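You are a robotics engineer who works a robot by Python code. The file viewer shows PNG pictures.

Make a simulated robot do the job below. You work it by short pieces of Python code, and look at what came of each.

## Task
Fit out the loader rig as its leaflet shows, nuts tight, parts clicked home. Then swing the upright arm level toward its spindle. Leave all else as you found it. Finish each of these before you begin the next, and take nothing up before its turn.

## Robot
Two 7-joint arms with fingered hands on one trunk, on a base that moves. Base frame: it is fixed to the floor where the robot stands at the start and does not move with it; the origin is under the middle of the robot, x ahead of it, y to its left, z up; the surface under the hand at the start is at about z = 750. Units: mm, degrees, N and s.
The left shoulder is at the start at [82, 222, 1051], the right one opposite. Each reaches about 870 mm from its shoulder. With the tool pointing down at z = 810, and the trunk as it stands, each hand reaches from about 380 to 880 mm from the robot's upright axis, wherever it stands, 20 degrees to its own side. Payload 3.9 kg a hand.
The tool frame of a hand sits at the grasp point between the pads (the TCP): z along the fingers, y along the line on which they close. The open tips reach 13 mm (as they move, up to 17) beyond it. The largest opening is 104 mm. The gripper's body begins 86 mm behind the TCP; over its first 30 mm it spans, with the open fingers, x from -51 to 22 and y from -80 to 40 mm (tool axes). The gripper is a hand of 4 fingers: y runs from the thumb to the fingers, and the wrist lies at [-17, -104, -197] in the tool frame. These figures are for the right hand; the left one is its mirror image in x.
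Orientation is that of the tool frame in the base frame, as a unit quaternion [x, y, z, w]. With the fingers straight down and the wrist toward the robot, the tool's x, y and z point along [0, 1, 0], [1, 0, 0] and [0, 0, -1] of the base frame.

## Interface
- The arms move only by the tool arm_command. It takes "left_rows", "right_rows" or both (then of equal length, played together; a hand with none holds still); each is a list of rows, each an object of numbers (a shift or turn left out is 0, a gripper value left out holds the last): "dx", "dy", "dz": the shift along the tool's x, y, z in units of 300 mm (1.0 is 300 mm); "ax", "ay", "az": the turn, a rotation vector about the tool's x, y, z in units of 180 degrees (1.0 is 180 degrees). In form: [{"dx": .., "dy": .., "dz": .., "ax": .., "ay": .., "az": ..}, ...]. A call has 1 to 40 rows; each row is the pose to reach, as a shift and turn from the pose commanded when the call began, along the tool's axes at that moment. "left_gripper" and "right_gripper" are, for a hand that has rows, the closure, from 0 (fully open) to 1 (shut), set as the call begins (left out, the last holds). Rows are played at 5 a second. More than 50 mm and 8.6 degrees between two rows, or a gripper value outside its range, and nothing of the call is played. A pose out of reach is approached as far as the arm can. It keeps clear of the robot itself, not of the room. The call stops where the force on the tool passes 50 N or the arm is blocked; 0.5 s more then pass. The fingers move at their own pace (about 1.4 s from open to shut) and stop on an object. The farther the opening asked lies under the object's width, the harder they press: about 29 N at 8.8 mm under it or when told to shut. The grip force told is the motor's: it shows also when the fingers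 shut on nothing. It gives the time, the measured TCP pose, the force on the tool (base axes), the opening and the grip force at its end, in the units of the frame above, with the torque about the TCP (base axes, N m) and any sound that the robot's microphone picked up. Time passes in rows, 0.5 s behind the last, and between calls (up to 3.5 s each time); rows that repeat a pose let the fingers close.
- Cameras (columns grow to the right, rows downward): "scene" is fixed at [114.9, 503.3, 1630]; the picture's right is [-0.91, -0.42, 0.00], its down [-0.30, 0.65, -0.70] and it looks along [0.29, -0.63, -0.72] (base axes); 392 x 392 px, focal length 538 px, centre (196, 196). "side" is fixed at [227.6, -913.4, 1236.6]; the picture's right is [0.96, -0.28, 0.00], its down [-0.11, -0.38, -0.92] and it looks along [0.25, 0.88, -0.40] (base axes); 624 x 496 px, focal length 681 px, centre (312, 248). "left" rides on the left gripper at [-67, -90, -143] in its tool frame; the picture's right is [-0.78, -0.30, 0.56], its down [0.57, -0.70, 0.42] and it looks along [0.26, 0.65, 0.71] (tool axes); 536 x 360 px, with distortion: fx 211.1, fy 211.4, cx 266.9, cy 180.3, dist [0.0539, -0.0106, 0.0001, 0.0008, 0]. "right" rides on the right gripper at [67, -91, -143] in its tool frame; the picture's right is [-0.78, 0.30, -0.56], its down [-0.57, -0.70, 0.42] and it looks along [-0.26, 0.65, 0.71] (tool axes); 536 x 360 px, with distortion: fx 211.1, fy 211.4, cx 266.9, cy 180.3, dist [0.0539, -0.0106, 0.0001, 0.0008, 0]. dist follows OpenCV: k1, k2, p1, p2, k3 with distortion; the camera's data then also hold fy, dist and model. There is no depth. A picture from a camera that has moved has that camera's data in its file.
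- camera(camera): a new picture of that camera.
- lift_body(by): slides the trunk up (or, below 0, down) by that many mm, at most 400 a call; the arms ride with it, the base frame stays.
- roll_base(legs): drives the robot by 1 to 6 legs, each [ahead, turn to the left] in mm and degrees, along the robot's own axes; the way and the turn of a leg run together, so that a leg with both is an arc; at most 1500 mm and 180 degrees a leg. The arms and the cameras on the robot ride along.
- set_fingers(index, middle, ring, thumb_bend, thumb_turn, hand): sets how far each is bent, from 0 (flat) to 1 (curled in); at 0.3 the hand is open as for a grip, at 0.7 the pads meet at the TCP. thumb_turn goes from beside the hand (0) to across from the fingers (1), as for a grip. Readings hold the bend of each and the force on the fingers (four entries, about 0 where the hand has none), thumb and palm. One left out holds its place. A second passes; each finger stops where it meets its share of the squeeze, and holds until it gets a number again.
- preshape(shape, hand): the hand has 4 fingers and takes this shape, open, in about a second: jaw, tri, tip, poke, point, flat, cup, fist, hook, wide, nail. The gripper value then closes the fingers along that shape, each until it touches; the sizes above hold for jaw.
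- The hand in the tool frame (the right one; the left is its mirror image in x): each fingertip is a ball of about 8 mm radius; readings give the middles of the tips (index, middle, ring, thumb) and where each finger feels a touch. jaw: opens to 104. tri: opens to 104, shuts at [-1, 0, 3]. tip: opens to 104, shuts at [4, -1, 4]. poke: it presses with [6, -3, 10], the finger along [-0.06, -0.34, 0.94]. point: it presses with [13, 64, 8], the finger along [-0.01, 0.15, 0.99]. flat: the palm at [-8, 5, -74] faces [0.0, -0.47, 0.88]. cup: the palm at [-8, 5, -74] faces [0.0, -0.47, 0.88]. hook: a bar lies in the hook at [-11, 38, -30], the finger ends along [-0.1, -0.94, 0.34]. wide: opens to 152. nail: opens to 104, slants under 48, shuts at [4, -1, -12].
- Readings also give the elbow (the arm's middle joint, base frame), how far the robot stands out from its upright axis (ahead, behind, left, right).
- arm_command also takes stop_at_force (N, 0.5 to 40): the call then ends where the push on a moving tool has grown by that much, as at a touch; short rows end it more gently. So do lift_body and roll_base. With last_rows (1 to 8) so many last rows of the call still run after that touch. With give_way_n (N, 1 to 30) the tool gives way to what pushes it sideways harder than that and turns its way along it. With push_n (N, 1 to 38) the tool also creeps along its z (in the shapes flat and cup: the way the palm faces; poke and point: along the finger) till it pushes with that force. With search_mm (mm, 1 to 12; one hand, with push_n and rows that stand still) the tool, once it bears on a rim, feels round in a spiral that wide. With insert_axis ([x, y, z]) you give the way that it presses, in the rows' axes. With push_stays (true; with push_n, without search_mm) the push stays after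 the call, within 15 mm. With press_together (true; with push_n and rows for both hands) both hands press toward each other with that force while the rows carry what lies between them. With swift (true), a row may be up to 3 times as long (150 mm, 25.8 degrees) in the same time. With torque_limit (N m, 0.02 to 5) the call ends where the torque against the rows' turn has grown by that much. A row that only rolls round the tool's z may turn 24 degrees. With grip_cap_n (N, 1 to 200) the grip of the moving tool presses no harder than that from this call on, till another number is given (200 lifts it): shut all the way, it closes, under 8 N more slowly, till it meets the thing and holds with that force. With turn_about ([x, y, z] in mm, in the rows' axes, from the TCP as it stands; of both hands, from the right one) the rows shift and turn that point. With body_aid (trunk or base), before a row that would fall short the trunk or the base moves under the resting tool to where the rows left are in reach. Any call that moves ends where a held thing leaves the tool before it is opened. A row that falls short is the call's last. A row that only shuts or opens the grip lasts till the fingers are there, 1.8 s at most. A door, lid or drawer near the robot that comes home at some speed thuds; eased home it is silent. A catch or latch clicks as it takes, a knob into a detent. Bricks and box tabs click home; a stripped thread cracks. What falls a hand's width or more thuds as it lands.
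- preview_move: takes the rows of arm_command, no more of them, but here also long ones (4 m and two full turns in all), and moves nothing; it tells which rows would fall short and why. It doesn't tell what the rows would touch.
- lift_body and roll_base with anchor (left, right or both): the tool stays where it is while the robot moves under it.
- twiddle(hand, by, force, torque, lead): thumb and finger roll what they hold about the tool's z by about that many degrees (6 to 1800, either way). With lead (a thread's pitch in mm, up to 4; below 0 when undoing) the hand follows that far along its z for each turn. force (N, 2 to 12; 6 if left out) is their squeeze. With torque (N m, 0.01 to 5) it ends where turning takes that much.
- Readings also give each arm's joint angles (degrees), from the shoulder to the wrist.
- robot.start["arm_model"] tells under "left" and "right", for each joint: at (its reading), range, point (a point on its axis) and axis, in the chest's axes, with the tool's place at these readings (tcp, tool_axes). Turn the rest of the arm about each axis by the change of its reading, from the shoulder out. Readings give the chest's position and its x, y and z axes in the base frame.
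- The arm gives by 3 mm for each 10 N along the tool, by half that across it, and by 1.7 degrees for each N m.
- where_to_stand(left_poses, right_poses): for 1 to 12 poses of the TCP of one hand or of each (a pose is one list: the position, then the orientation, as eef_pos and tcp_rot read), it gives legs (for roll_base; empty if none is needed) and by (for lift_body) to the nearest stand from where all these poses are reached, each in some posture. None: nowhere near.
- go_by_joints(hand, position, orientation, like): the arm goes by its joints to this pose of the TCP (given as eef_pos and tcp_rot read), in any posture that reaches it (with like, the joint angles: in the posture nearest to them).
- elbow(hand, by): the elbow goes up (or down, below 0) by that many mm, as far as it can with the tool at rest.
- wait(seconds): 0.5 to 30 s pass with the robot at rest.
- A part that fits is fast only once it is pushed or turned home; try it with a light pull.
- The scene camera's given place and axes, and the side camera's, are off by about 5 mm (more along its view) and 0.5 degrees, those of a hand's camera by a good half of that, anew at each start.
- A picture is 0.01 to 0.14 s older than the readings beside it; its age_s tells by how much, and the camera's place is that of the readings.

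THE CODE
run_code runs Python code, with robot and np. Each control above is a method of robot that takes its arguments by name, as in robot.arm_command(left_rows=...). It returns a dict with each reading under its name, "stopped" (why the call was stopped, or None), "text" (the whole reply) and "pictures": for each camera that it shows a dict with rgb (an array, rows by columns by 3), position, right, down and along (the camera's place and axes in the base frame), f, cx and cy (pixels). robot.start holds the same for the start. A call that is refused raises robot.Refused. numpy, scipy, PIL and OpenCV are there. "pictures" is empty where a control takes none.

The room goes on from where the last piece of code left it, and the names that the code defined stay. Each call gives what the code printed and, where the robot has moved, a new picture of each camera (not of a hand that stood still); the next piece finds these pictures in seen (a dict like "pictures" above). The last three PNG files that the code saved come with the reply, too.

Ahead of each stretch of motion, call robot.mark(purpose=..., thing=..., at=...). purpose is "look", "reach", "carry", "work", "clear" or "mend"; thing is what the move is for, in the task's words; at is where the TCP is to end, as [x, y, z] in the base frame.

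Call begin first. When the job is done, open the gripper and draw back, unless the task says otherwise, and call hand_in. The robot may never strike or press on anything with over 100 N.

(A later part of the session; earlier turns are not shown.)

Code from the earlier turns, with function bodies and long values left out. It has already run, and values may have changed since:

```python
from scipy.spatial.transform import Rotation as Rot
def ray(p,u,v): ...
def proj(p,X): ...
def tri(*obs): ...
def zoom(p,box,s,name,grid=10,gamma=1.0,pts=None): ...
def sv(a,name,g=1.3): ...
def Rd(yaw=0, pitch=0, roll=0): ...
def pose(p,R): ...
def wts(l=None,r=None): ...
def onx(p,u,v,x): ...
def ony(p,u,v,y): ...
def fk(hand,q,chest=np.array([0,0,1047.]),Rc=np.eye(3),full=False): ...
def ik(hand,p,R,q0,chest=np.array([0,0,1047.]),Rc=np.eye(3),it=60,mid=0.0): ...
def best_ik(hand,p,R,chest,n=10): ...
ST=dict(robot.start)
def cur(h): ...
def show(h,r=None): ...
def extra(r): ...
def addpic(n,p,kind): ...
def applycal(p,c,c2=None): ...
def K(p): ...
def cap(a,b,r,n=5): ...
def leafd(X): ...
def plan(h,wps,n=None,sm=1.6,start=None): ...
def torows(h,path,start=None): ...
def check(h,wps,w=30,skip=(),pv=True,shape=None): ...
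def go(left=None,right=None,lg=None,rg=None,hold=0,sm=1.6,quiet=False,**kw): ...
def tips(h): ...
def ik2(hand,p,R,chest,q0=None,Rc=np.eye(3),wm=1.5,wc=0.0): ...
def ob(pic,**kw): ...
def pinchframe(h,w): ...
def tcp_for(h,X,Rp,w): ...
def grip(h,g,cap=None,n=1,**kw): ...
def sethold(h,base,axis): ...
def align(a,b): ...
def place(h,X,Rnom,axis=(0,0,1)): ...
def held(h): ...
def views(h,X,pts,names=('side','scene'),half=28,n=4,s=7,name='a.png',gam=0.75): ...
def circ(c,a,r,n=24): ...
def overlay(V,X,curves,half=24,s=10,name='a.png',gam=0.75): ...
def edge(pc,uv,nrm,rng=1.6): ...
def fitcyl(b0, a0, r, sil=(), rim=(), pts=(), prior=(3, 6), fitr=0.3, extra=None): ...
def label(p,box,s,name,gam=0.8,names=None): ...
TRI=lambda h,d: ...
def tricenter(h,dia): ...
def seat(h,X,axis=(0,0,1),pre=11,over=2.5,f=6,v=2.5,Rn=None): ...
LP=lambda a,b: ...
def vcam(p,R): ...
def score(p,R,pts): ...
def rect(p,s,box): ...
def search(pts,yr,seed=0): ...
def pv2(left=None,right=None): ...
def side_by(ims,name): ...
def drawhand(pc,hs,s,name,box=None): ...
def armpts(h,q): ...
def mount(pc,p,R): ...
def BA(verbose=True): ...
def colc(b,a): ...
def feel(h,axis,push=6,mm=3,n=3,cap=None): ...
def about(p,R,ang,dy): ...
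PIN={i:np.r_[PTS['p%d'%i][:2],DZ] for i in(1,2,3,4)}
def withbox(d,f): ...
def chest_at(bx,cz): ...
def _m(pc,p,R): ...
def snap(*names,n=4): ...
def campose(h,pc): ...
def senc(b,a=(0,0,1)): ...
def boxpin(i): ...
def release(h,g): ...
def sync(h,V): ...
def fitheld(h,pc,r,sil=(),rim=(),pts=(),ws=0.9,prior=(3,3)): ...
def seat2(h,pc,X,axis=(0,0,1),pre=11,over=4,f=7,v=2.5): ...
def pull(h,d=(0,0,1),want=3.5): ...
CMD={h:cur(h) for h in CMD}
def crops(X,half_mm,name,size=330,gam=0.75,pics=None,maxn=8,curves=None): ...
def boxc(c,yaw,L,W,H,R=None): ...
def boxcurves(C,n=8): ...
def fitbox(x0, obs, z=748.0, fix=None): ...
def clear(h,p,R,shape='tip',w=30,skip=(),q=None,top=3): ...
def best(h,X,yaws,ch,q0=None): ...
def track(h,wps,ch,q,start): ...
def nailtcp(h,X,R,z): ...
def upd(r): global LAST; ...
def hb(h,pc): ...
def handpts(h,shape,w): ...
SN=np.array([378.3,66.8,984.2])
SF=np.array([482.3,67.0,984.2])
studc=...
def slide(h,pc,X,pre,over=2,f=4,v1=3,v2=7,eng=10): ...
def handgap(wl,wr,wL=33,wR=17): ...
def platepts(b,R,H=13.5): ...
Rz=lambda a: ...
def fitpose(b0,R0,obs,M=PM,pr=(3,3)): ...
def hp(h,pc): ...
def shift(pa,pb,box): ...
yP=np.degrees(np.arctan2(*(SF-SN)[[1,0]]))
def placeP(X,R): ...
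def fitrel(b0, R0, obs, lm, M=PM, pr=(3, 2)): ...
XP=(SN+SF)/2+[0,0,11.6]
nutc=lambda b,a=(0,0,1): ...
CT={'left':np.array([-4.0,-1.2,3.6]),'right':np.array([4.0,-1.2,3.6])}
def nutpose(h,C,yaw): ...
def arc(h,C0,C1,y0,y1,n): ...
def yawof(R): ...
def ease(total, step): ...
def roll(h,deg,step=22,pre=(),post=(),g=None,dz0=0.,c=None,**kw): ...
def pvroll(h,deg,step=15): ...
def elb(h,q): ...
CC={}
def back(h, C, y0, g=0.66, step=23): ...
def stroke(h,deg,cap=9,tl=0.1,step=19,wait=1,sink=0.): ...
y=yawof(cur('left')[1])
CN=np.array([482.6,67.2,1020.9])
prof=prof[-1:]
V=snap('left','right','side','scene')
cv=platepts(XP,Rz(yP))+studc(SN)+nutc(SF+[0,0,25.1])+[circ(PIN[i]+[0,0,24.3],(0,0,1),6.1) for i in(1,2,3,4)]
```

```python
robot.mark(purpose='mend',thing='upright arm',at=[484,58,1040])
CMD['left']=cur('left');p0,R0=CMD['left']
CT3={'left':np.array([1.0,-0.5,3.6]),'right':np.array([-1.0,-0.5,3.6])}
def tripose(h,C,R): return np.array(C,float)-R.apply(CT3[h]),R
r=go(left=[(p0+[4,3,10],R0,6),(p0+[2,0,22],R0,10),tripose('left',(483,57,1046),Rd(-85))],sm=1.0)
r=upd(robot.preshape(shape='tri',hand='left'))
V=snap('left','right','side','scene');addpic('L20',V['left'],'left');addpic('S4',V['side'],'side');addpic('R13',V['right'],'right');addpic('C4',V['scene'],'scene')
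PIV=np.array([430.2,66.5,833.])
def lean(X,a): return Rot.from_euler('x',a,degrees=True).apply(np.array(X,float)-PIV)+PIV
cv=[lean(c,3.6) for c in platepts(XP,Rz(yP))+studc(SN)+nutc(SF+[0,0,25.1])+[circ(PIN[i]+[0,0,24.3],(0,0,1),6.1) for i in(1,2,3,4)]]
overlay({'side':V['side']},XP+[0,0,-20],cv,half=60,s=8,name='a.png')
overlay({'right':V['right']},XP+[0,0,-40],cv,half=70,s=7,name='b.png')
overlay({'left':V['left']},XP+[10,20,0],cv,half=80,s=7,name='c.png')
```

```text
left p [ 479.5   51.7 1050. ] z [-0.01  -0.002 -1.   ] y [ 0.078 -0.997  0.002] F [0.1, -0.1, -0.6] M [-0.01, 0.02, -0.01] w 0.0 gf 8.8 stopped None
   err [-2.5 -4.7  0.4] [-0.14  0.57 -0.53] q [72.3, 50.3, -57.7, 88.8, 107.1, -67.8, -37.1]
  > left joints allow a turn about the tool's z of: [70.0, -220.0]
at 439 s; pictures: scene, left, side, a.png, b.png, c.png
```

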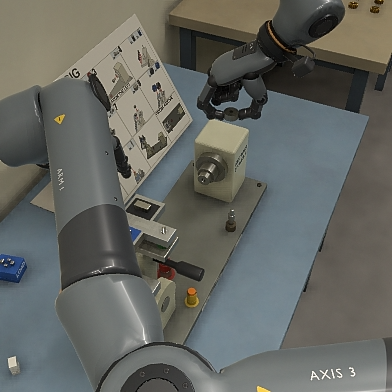

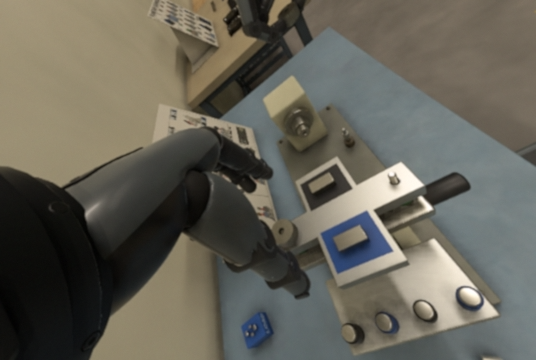

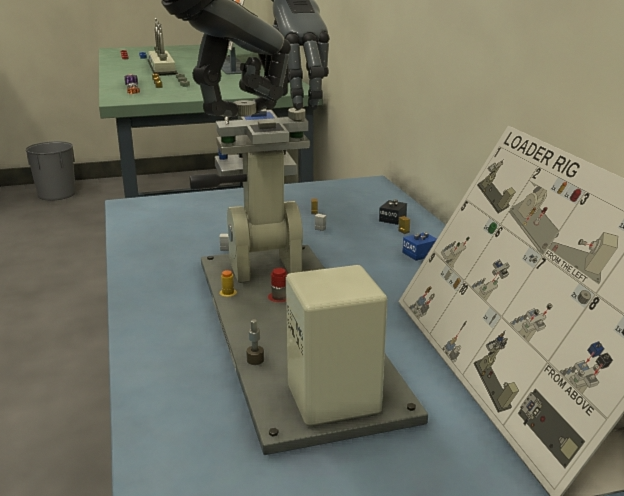

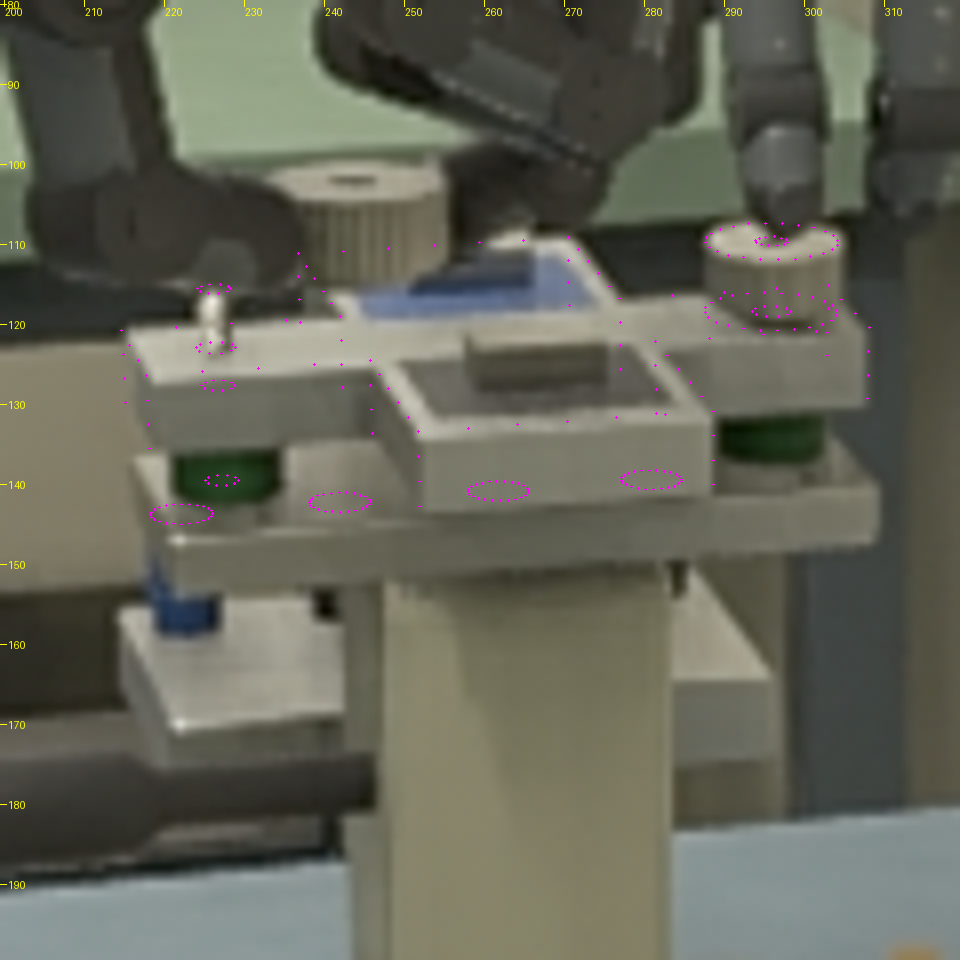

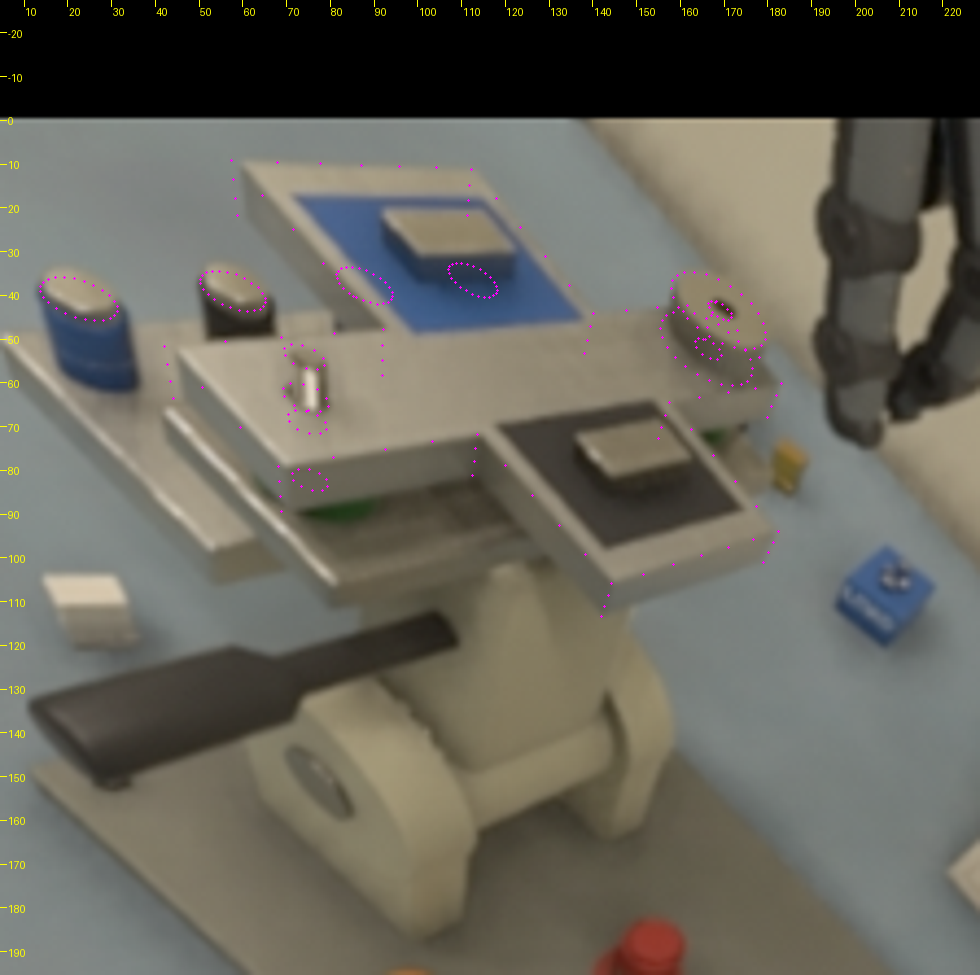

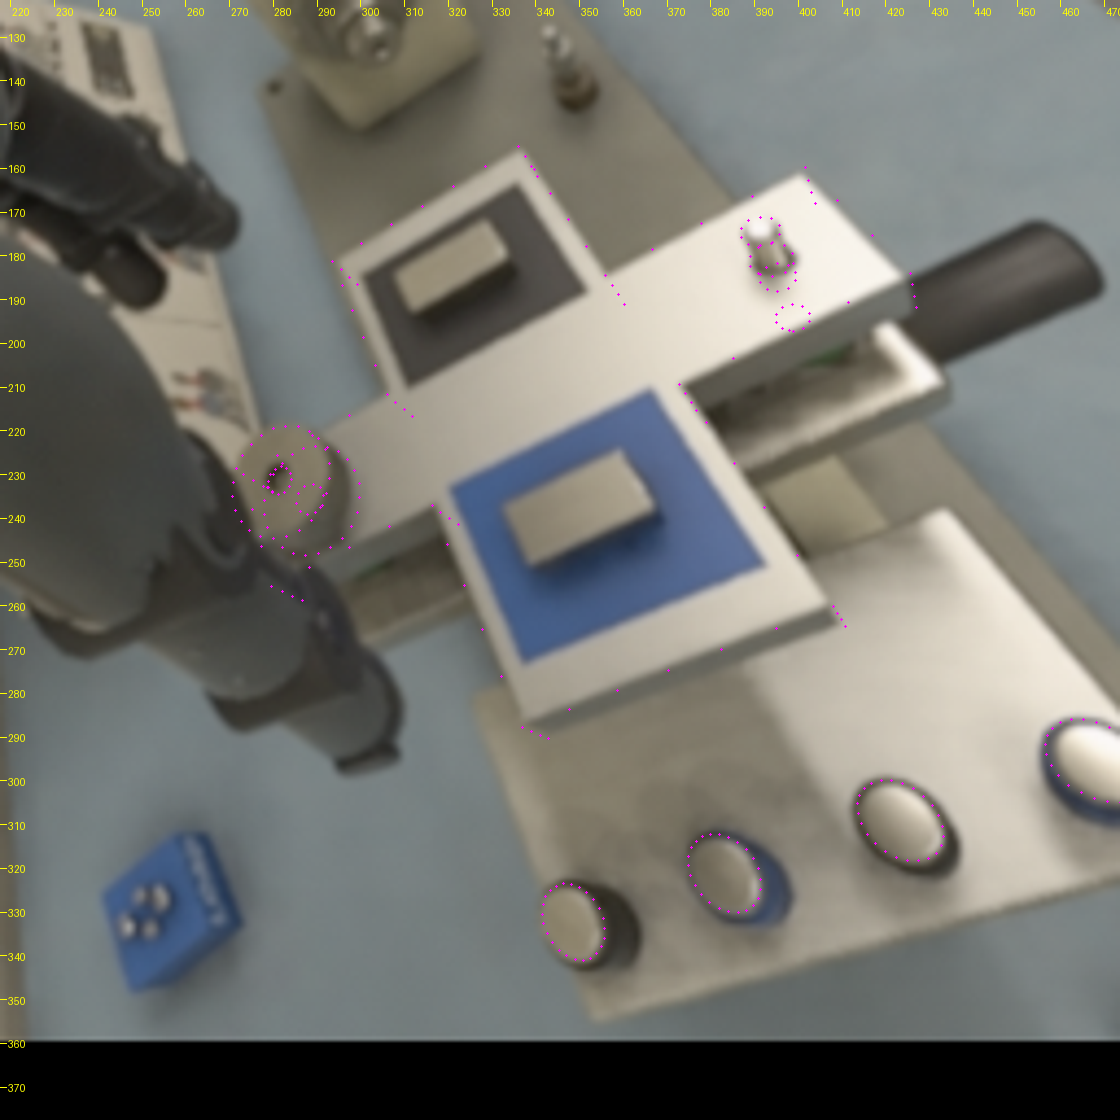

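```python
sync('left',V)
Rx=lambda a:Rot.from_euler('x',a,degrees=True)
CT3['left']=np.array([1.2,-0.3,3.8])
C0=SF+[0.2,0,25.1+8.6]
pg,Rg=tripose('left',lean(C0,3.6),Rx(3.6)*Rd(-90))
r=go(left=[(pg+Rx(3.6).apply([0,0,20]),Rg,6),(pg+Rx(3.6).apply([0,0,18]),Rg,1),(pg,Rg,6)],lg=0.58,sm=1.0,hold=1)
print(ST['left_fingertips'],tips('left').round(1),ST['left_touch'])
V=snap('left','side','right')
cv=[lean(c,3.6) for c in nutc(SF+[0,0,25.1])]
overlay({'left':V['left'],'side':V['side'],'right':V['right']},lean(C0,3.6),cv,half=24,s=11,name='a.png')
```

```text
left p [ 480.4   53.7 1019.9] z [-0.002  0.066 -0.998] y [-0.    -0.998 -0.066] F [-0.5, -0.2, -0.3] M [0.03, 0.0, -0.04] w 43.6 gf 0.1 stopped None
   err [-0.9 -1.2 -1.4] [0.18 0.11 0.  ] q [72.3, 46.9, -59.8, 85.2, 105.0, -70.5, -42.0]
  > left joints allow a turn about the tool's z of: [60.0, -220.0]
[[-9.3, 28.7, 3.9], [11.2, 29.3, 4.5], [30.0, -6.9, -53.7], [-0.2, -31.1, 2.9]] [[ 471.1   25.3 1014.1]
 [ 491.6   24.8 1013.5]
 [ 510.5   57.  1073.9]
 [ 480.2   84.9 1019.1]] None
at 441 s; pictures: scene, left, side, a.png
```

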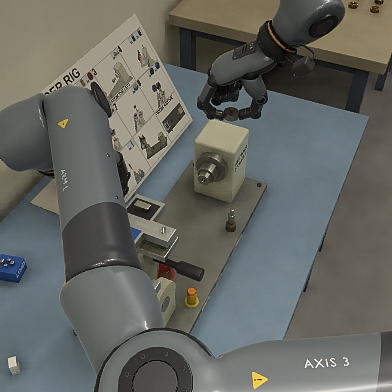

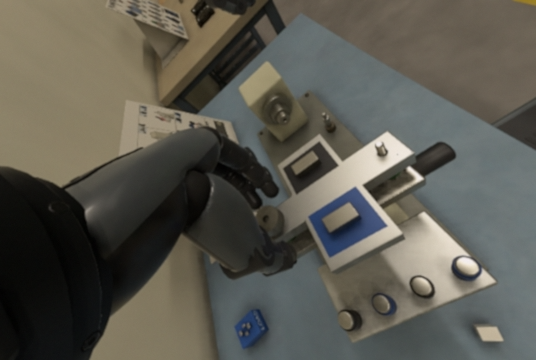

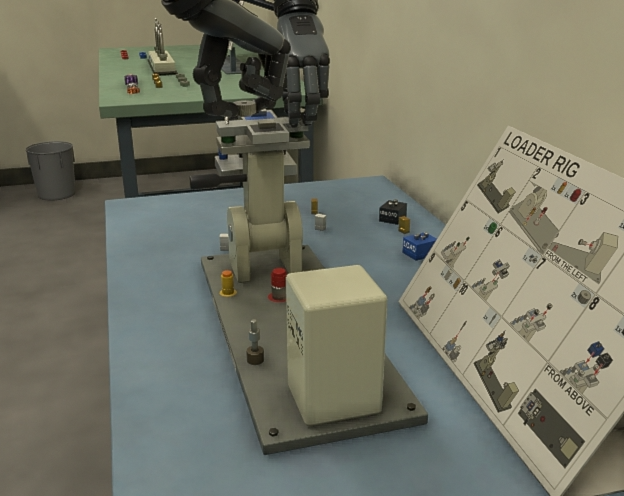

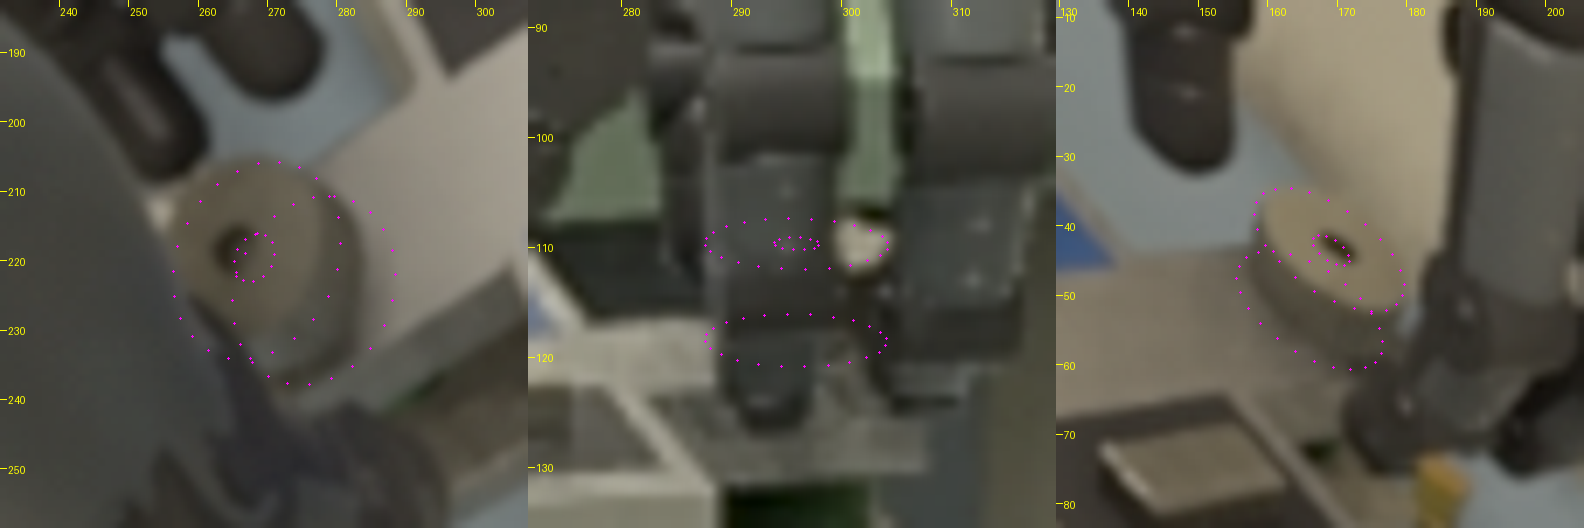

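```python
def intool(h,pc,uv,zt):
    p,R=campose(h,pc);o,d=ray(K(pc),*uv);o=R.inv().apply(o-p);d=R.inv().apply(d);return o+d*(zt-o[2])/d[2]
for zt in(-0.5,-2,-3.5):print(intool('left',V['left'],(265.5,218.3),zt).round(1))
p,R=campose('left',V['left']);print(p,CMD['left'][0],pg,R.inv().apply(lean(SF+[0,0,38.4],3.6)-p))
```

```text
[ 2.3  1.7 -0.5]
[ 1.6  0.7 -2. ]
[ 0.9 -0.3 -3.5]
[ 482.28192177   53.74116066 1020.85586328] [ 480.94         54.39062059 1020.76412105] [ 481.3          54.85103431 1021.34020176] [ 0.01699026 -1.44365858 -1.30759182]
at 441 s; pictures: none, as the robot has not moved
```

```python
r=grip('left',1.0,22,n=3);print(ST['left_touch'])
p0,R0=CMD['left']
wl=[(Rx(-a).apply(p0-PIV)+PIV,Rx(-a)*R0,2.2) for a in(1.8,3.6,5.4)]
r=go(left=wl,sm=0.6,stop_at_force=16);print(ST['left_fingertips'],ST['left_touch'],ST['left_finger forces'])
V=snap('left','side','right')
cv=platepts(XP,Rz(yP))+studc(SN)+[circ(PIN[i]+[0,0,24.3],(0,0,1),6.1) for i in(1,2,3,4)]
overlay({'side':V['side'],'right':V['right']},XP+[0,0,-20],cv,half=60,s=7,name='a.png')
overlay({'left':V['left']},XP+[10,20,0],cv,half=80,s=6,name='c.png')
```

```text
left p [ 474.3   54.  1023.7] z [-0.004  0.066 -0.998] y [-0.002 -0.998 -0.066] F [-12.9, -0.4, 4.1] M [0.09, 0.09, -0.07] w 10.0 gf 22.2 stopped None
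   tips [[-7.2, 4.1, 0.7], [10.8, 20.1, 4.6], [30.6, -7.4, -57.8], [-3.4, -2.6, 0.2]] ff [0.0, 12.0, 0.0, 0.0, 21.6, 0.0]
  > left joints allow a turn about the tool's z of: [60.0, -220.0]
[None, [10.9, 17.4, 4.0], None, [-0.2, -2.5, 5.6]]
left p [ 465.4   54.2 1024. ] z [-0.022  0.026 -0.999] y [-0.024 -0.999 -0.026] F [-12.3, -5.1, 1.1] M [-0.02, 0.07, -0.24] w 8.2 gf 22.7 stopped stopped in row 6 (left hand): the force on the tool changed by as much as was asked; the commanded pose now lies on the row's line, as far along as the tool got
   err [-15.5 -17.9   2.9] [ 3.22  1.19 -1.39] q [70.5, 48.2, -58.1, 86.9, 107.5, -70.9, -43.3]
  > left joints allow a turn about the tool's z of: [70.0, -210.0]
  > stopped in row 6 (left hand): the force on the tool changed by as much as was asked; the commanded pose now lies on the row's line, as far along as the tool got
[[-7.1, 0.9, 0.2], [10.9, 20.3, 5.0], [28.9, -4.0, -64.7], [0.9, 3.6, -2.4]] [None, [11.8, 19.9, 5.2], None, [1.4, 4.0, 2.6]] [0.1, 14.7, 0.0, 0.0, 21.5, 0.1]
at 445 s; pictures: scene, right, left, side, a.png, c.png
```

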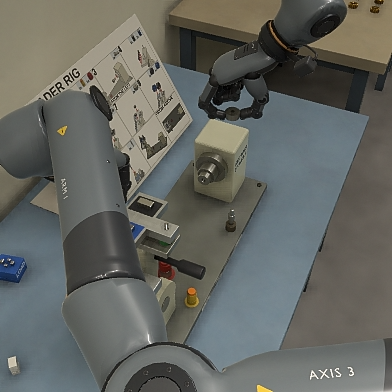

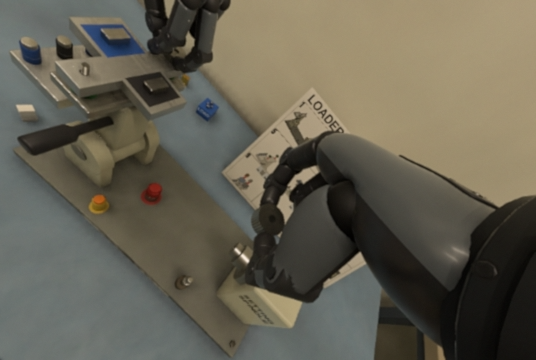

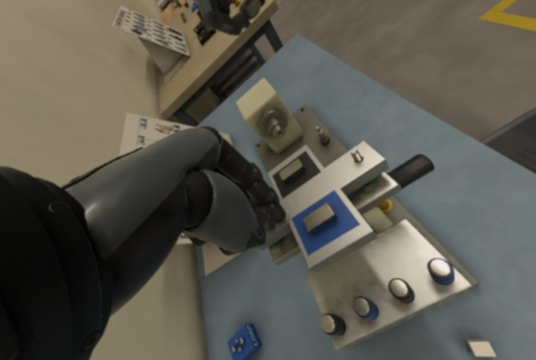

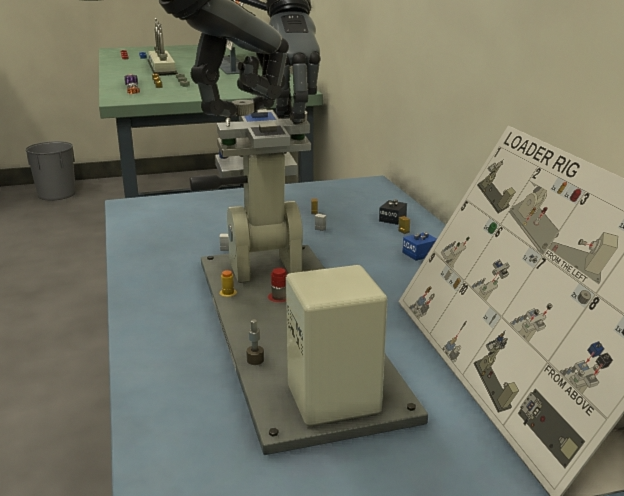

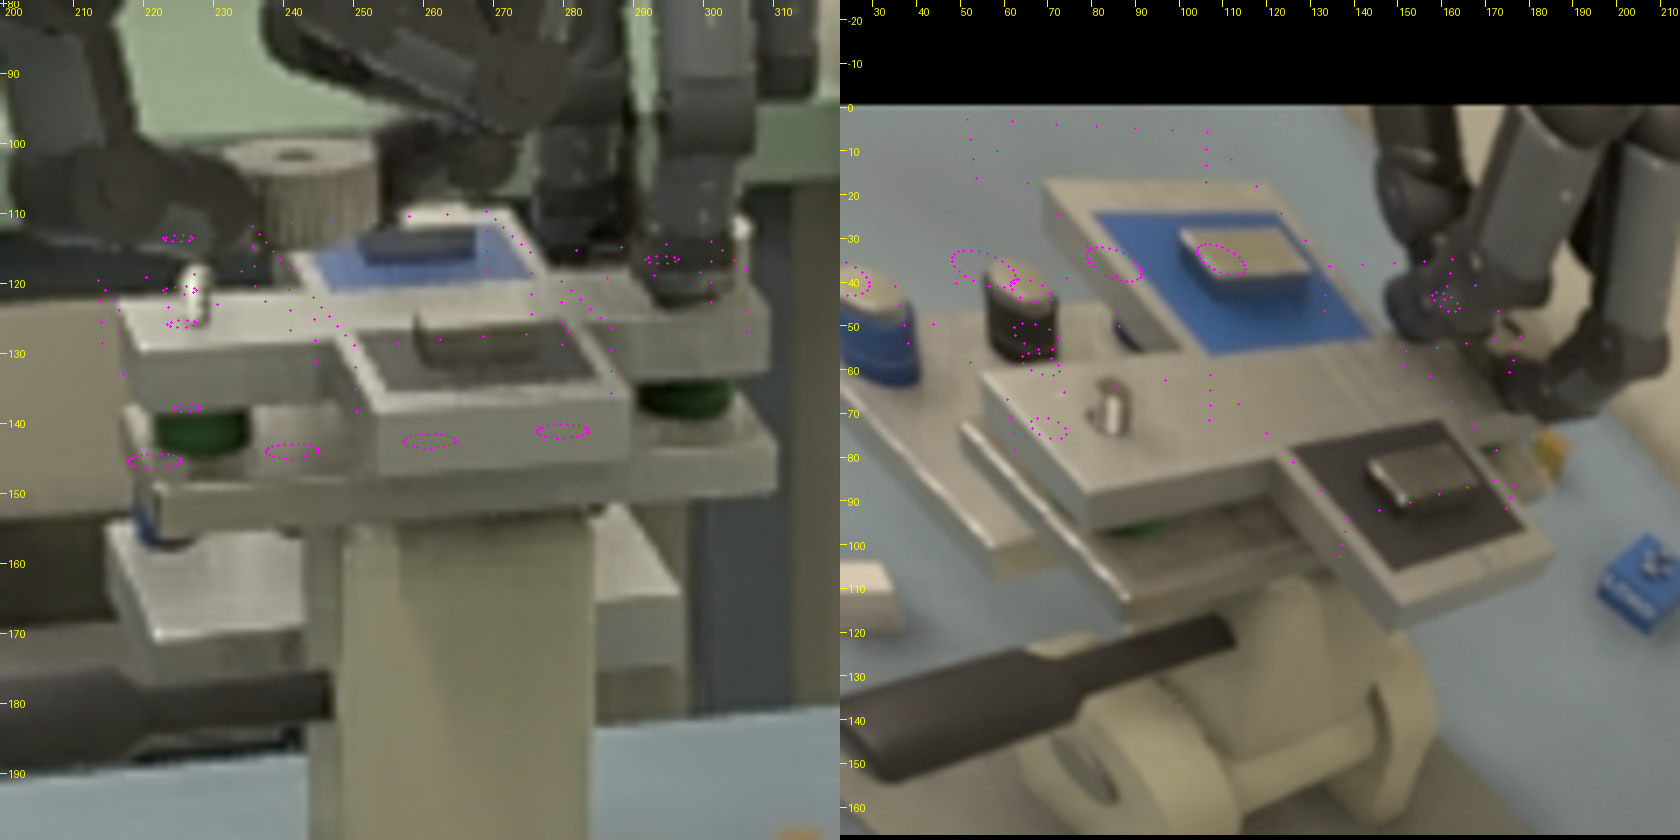

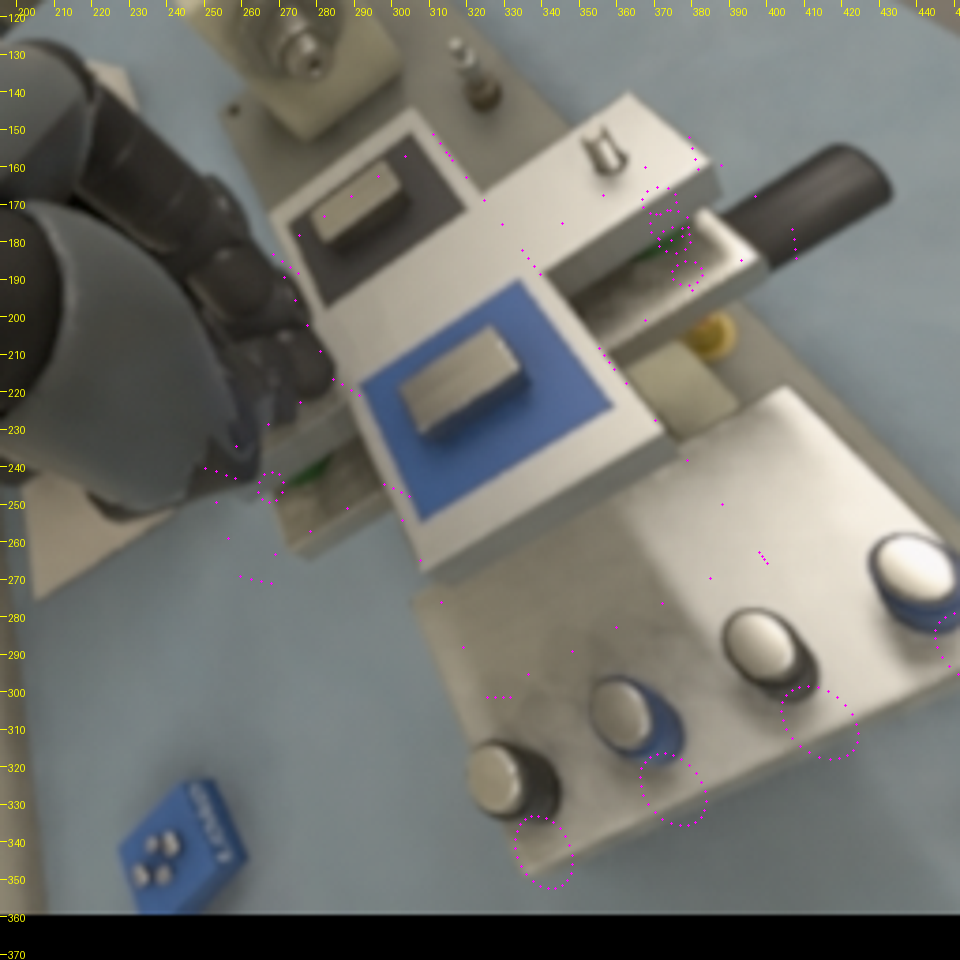

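```python
pm,Rm_=cur('left')
rows=[]
for d in([-8,-3,4],[-10,-4,10],[-9,-6,18],[-6,-8,25],[-6,-8,25]):
    v=Rm_.inv().apply(d)/300;rows.append(dict(dx=float(v[0]),dy=float(v[1]),dz=float(v[2])))
r=upd(robot.arm_command(left_rows=rows,left_gripper=0.35));CMD['left']=cur('left');show('left');extra(r);print(ST['left_fingertips'],ST['left_touch'])
V=snap('left','right','side','scene')
def leancv(a): return [lean(c,a) for c in platepts(XP,Rz(yP))+studc(SN)+nutc(SF+[0,0,25.1])+[circ(PIN[i]+[0,0,24.3],(0,0,1),6.1) for i in(1,2,3,4)]]
cv=leancv(7)
overlay({'side':V['side'],'right':V['right']},XP+[0,-15,-20],cv,half=60,s=7,name='a.png')
overlay({'left':V['left']},XP+[10,0,0],cv,half=80,s=6,name='c.png')
```

```text
left p [ 469.6   50.1 1048.3] z [-0.018  0.028 -0.999] y [-0.01  -1.    -0.028] F [-0.1, -0.2, -0.2] M [0.02, 0.0, 0.0] w 63.1 gf 0.1 stopped None
  > left joints allow a turn about the tool's z of: [70.0, -230.0]
[[-10.3, 39.4, 4.5], [10.4, 45.1, 4.8], [30.0, -7.9, -54.8], [-0.9, -40.7, 2.6]] None
at 447 s; pictures: scene, right, left, side, a.png, c.png
```

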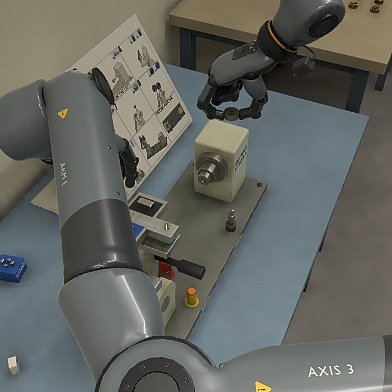

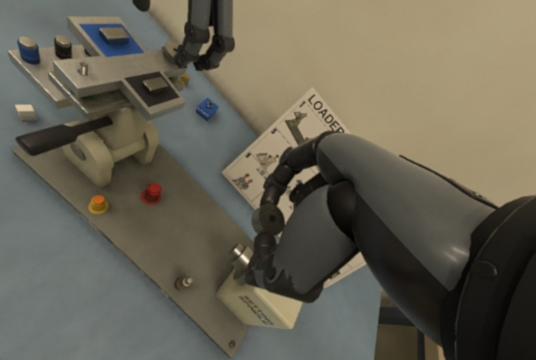

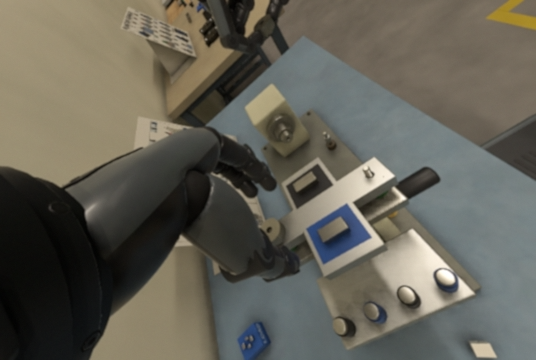

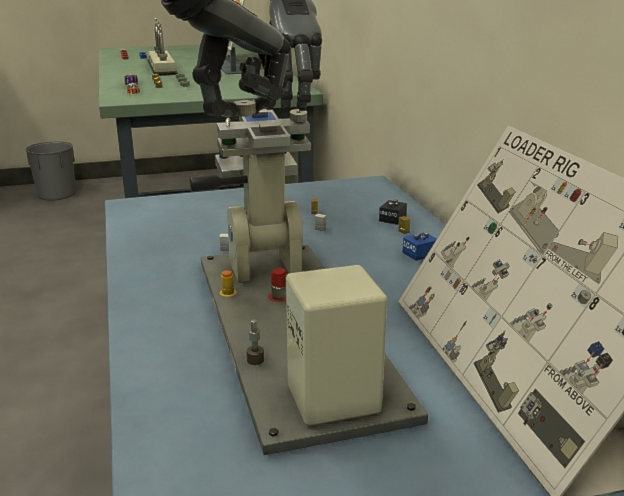

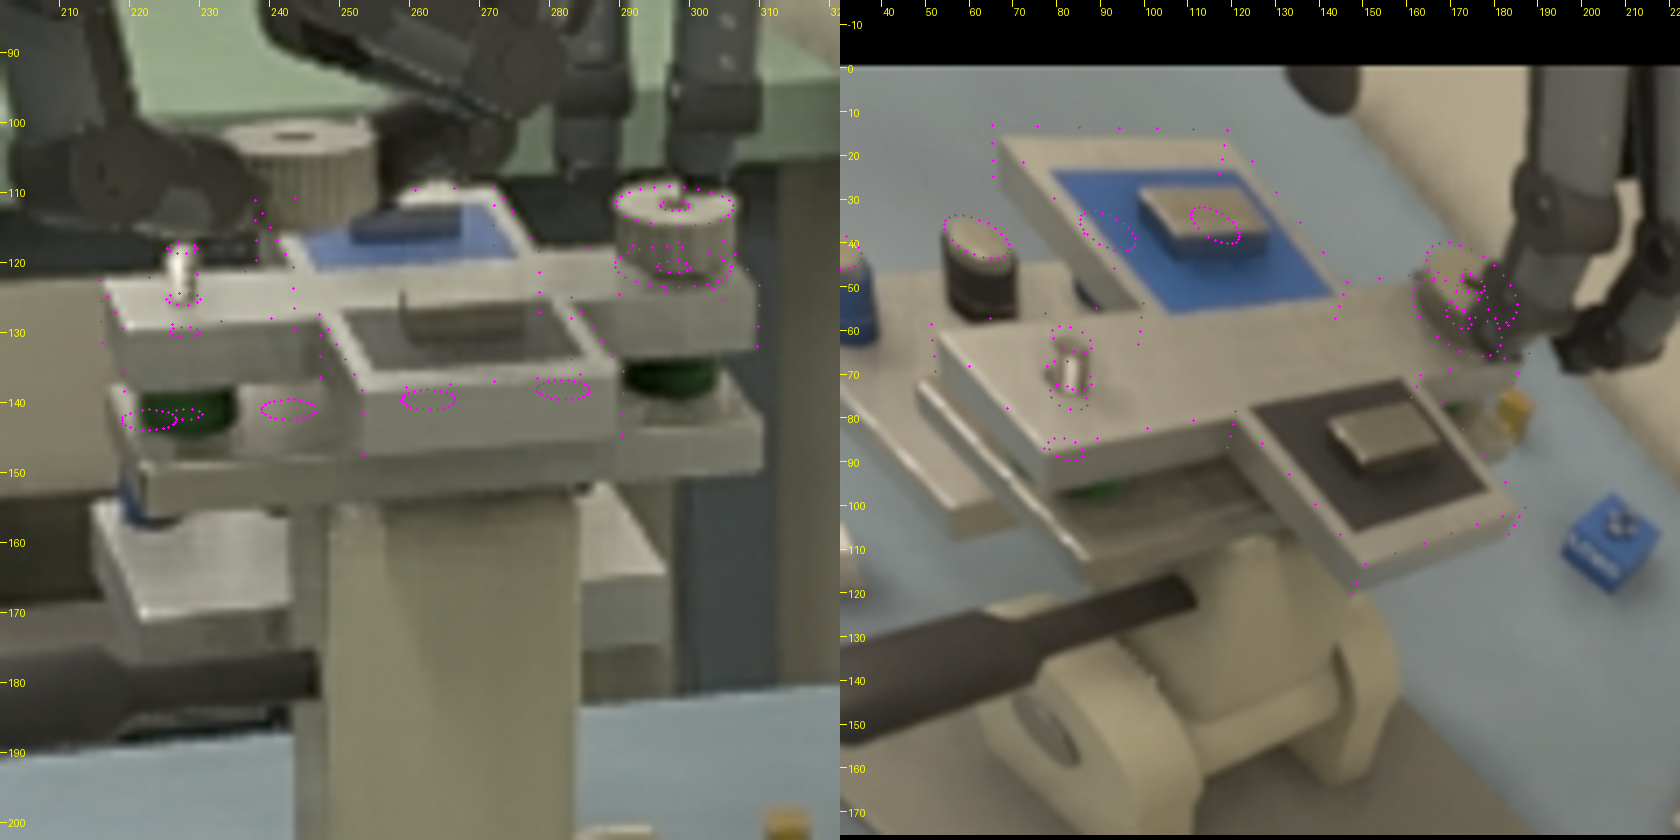

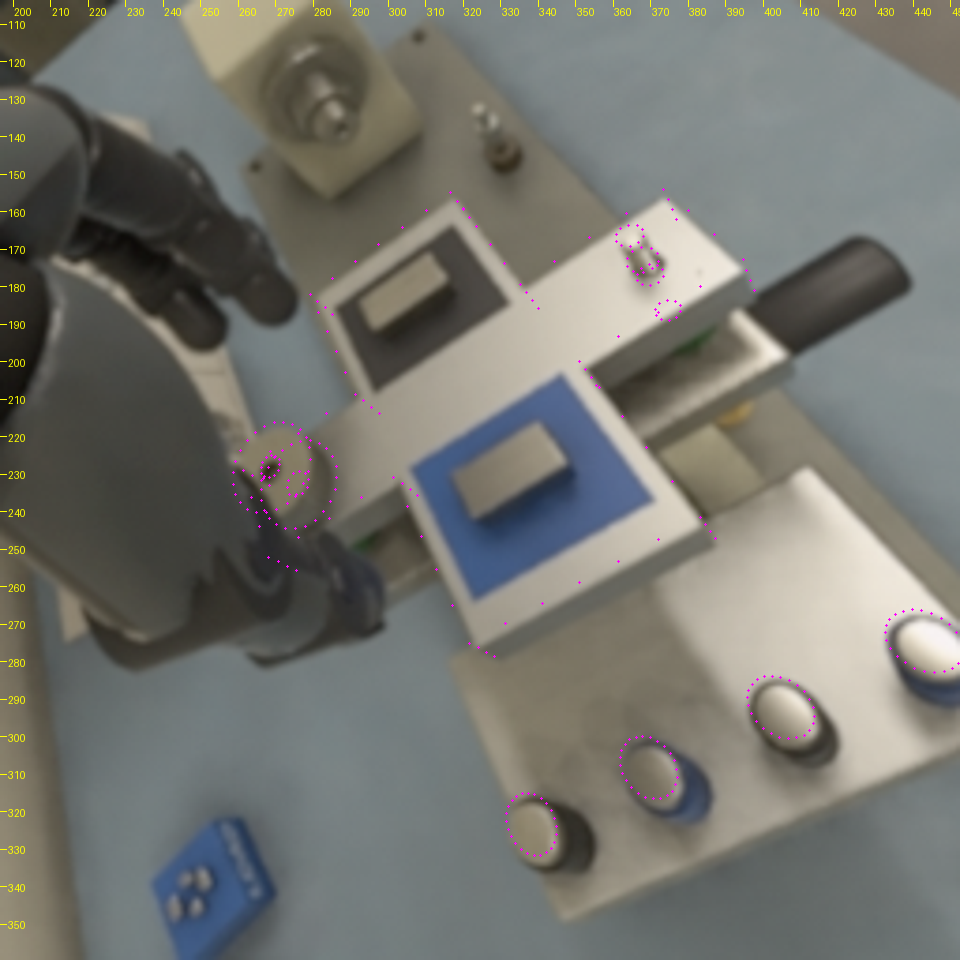

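```python
sync('left',V)
Rh=Rx(3.5)*Rd(-90);ti=np.array([-10.3,39.6,4.5])
def ip(y,z,a): return lean((470,y,z),a)-Rh.apply(ti)
wl=[(ip(39,1030,7),Rh,8),(ip(39,1003,7),Rh,7)]
for p,R in wl: print(clear('left',Rx(-7).apply(p-PIV)+PIV,Rx(-7)*R,'tri',63,top=4))
r=go(left=wl,sm=1.0);print(ST['left_fingertips'],ST['left_touch'])
if np.linalg.norm(ST['left_force'])<2.5:
    wl=[(ip(46,1003,7),Rh,3),(ip(50,1003,3.5),Rh,3),(ip(53,1003,0),Rh,3)]
    r=go(left=wl,sm=0.6,stop_at_force=16);print(ST['left_fingertips'],ST['left_touch'],ST['left_finger forces'])
V=snap('left','right','side')
cv=leancv(0)
overlay({'side':V['side'],'right':V['right']},XP+[0,0,-20],cv,half=60,s=7,name='a.png')
overlay({'left':V['left']},XP+[10,0,0],cv,half=80,s=6,name='c.png')
```

```text
Traceback (most recent call last):
  File "code168", line 5, in <module>
    for p,R in wl: print(clear('left',Rx(-7).apply(p-PIV)+PIV,Rx(-7)*R,'tri',63,top=4))
        ^^^
ValueError: too many values to unpack (expected 2)
at 447 s; pictures: none, as the robot has not moved
```

```python
for p,R,_ in wl: print(clear('left',Rx(-7).apply(p-PIV)+PIV,Rx(-7)*R,'tri',63,top=4))
r=go(left=wl,sm=1.0);print(ST['left_fingertips'],ST['left_touch'])
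if np.linalg.norm(ST['left_force'])<2.5:
    wl=[(ip(46,1003,7),Rh,3),(ip(50,1003,3.5),Rh,3),(ip(53,1003,0),Rh,3)]
    r=go(left=wl,sm=0.6,stop_at_force=16);print(ST['left_fingertips'],ST['left_touch'],ST['left_finger forces'])
V=snap('left','right','side')
cv=leancv(0)
overlay({'side':V['side'],'right':V['right']},XP+[0,0,-20],cv,half=60,s=7,name='a.png')
overlay({'left':V['left']},XP+[10,0,0],cv,half=80,s=6,name='c.png')
```

```text
[(16.2, 'bar', [11, 40, 4]), (16.3, 'studF', [11, 40, 4]), (17.8, 'wing', [-7, 40, 4]), (24.4, 'keyK', [-7, 40, 4])]
[(4.9, 'bar', [11, 40, 4]), (7.0, 'wing', [-8, 41, -8]), (9.5, 'gF', [11, 40, 4]), (10.7, 'top', [-7, 40, 4])]
left p [ 479.8   56.6 1004.3] z [-0.004  0.06  -0.998] y [ 0.006 -0.998 -0.06 ] F [0.8, -0.5, 0.8] M [0.01, -0.02, -0.01] w 65.3 gf 0.0 stopped None
   err [-0.5 -1.1 -1. ] [-0.06  0.22  0.35] q [69.7, 46.9, -59.0, 85.9, 103.5, -69.5, -42.3]
  > left joints allow a turn about the tool's z of: [70.0, -210.0]
[[-10.7, 40.5, 3.9], [10.4, 41.6, 3.4], [29.6, -6.9, -53.7], [-0.2, -43.1, 2.2]] None
left p [ 482.5   88.8 1010.9] z [ 0.004  0.054 -0.999] y [ 0.004 -0.999 -0.054] F [6.5, -8.3, -0.5] M [-0.19, -0.28, 0.39] w 70.1 gf 0.1 stopped None
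   err [ 2.2 -3.5  1. ] [-0.41 -0.24  0.22] q [68.7, 50.9, -58.0, 86.8, 105.9, -70.5, -45.6]
  > left joints allow a turn about the tool's z of: [80.0, -230.0]
[[-11.1, 47.6, 3.3], [11.1, 46.2, 3.8], [29.6, -6.9, -53.7], [-0.2, -43.1, 2.2]] None [0.0, 0.0, 0.0, 0.0, 0.1, 0.0]
at 452 s; pictures: scene, left, side, a.png, c.png
```

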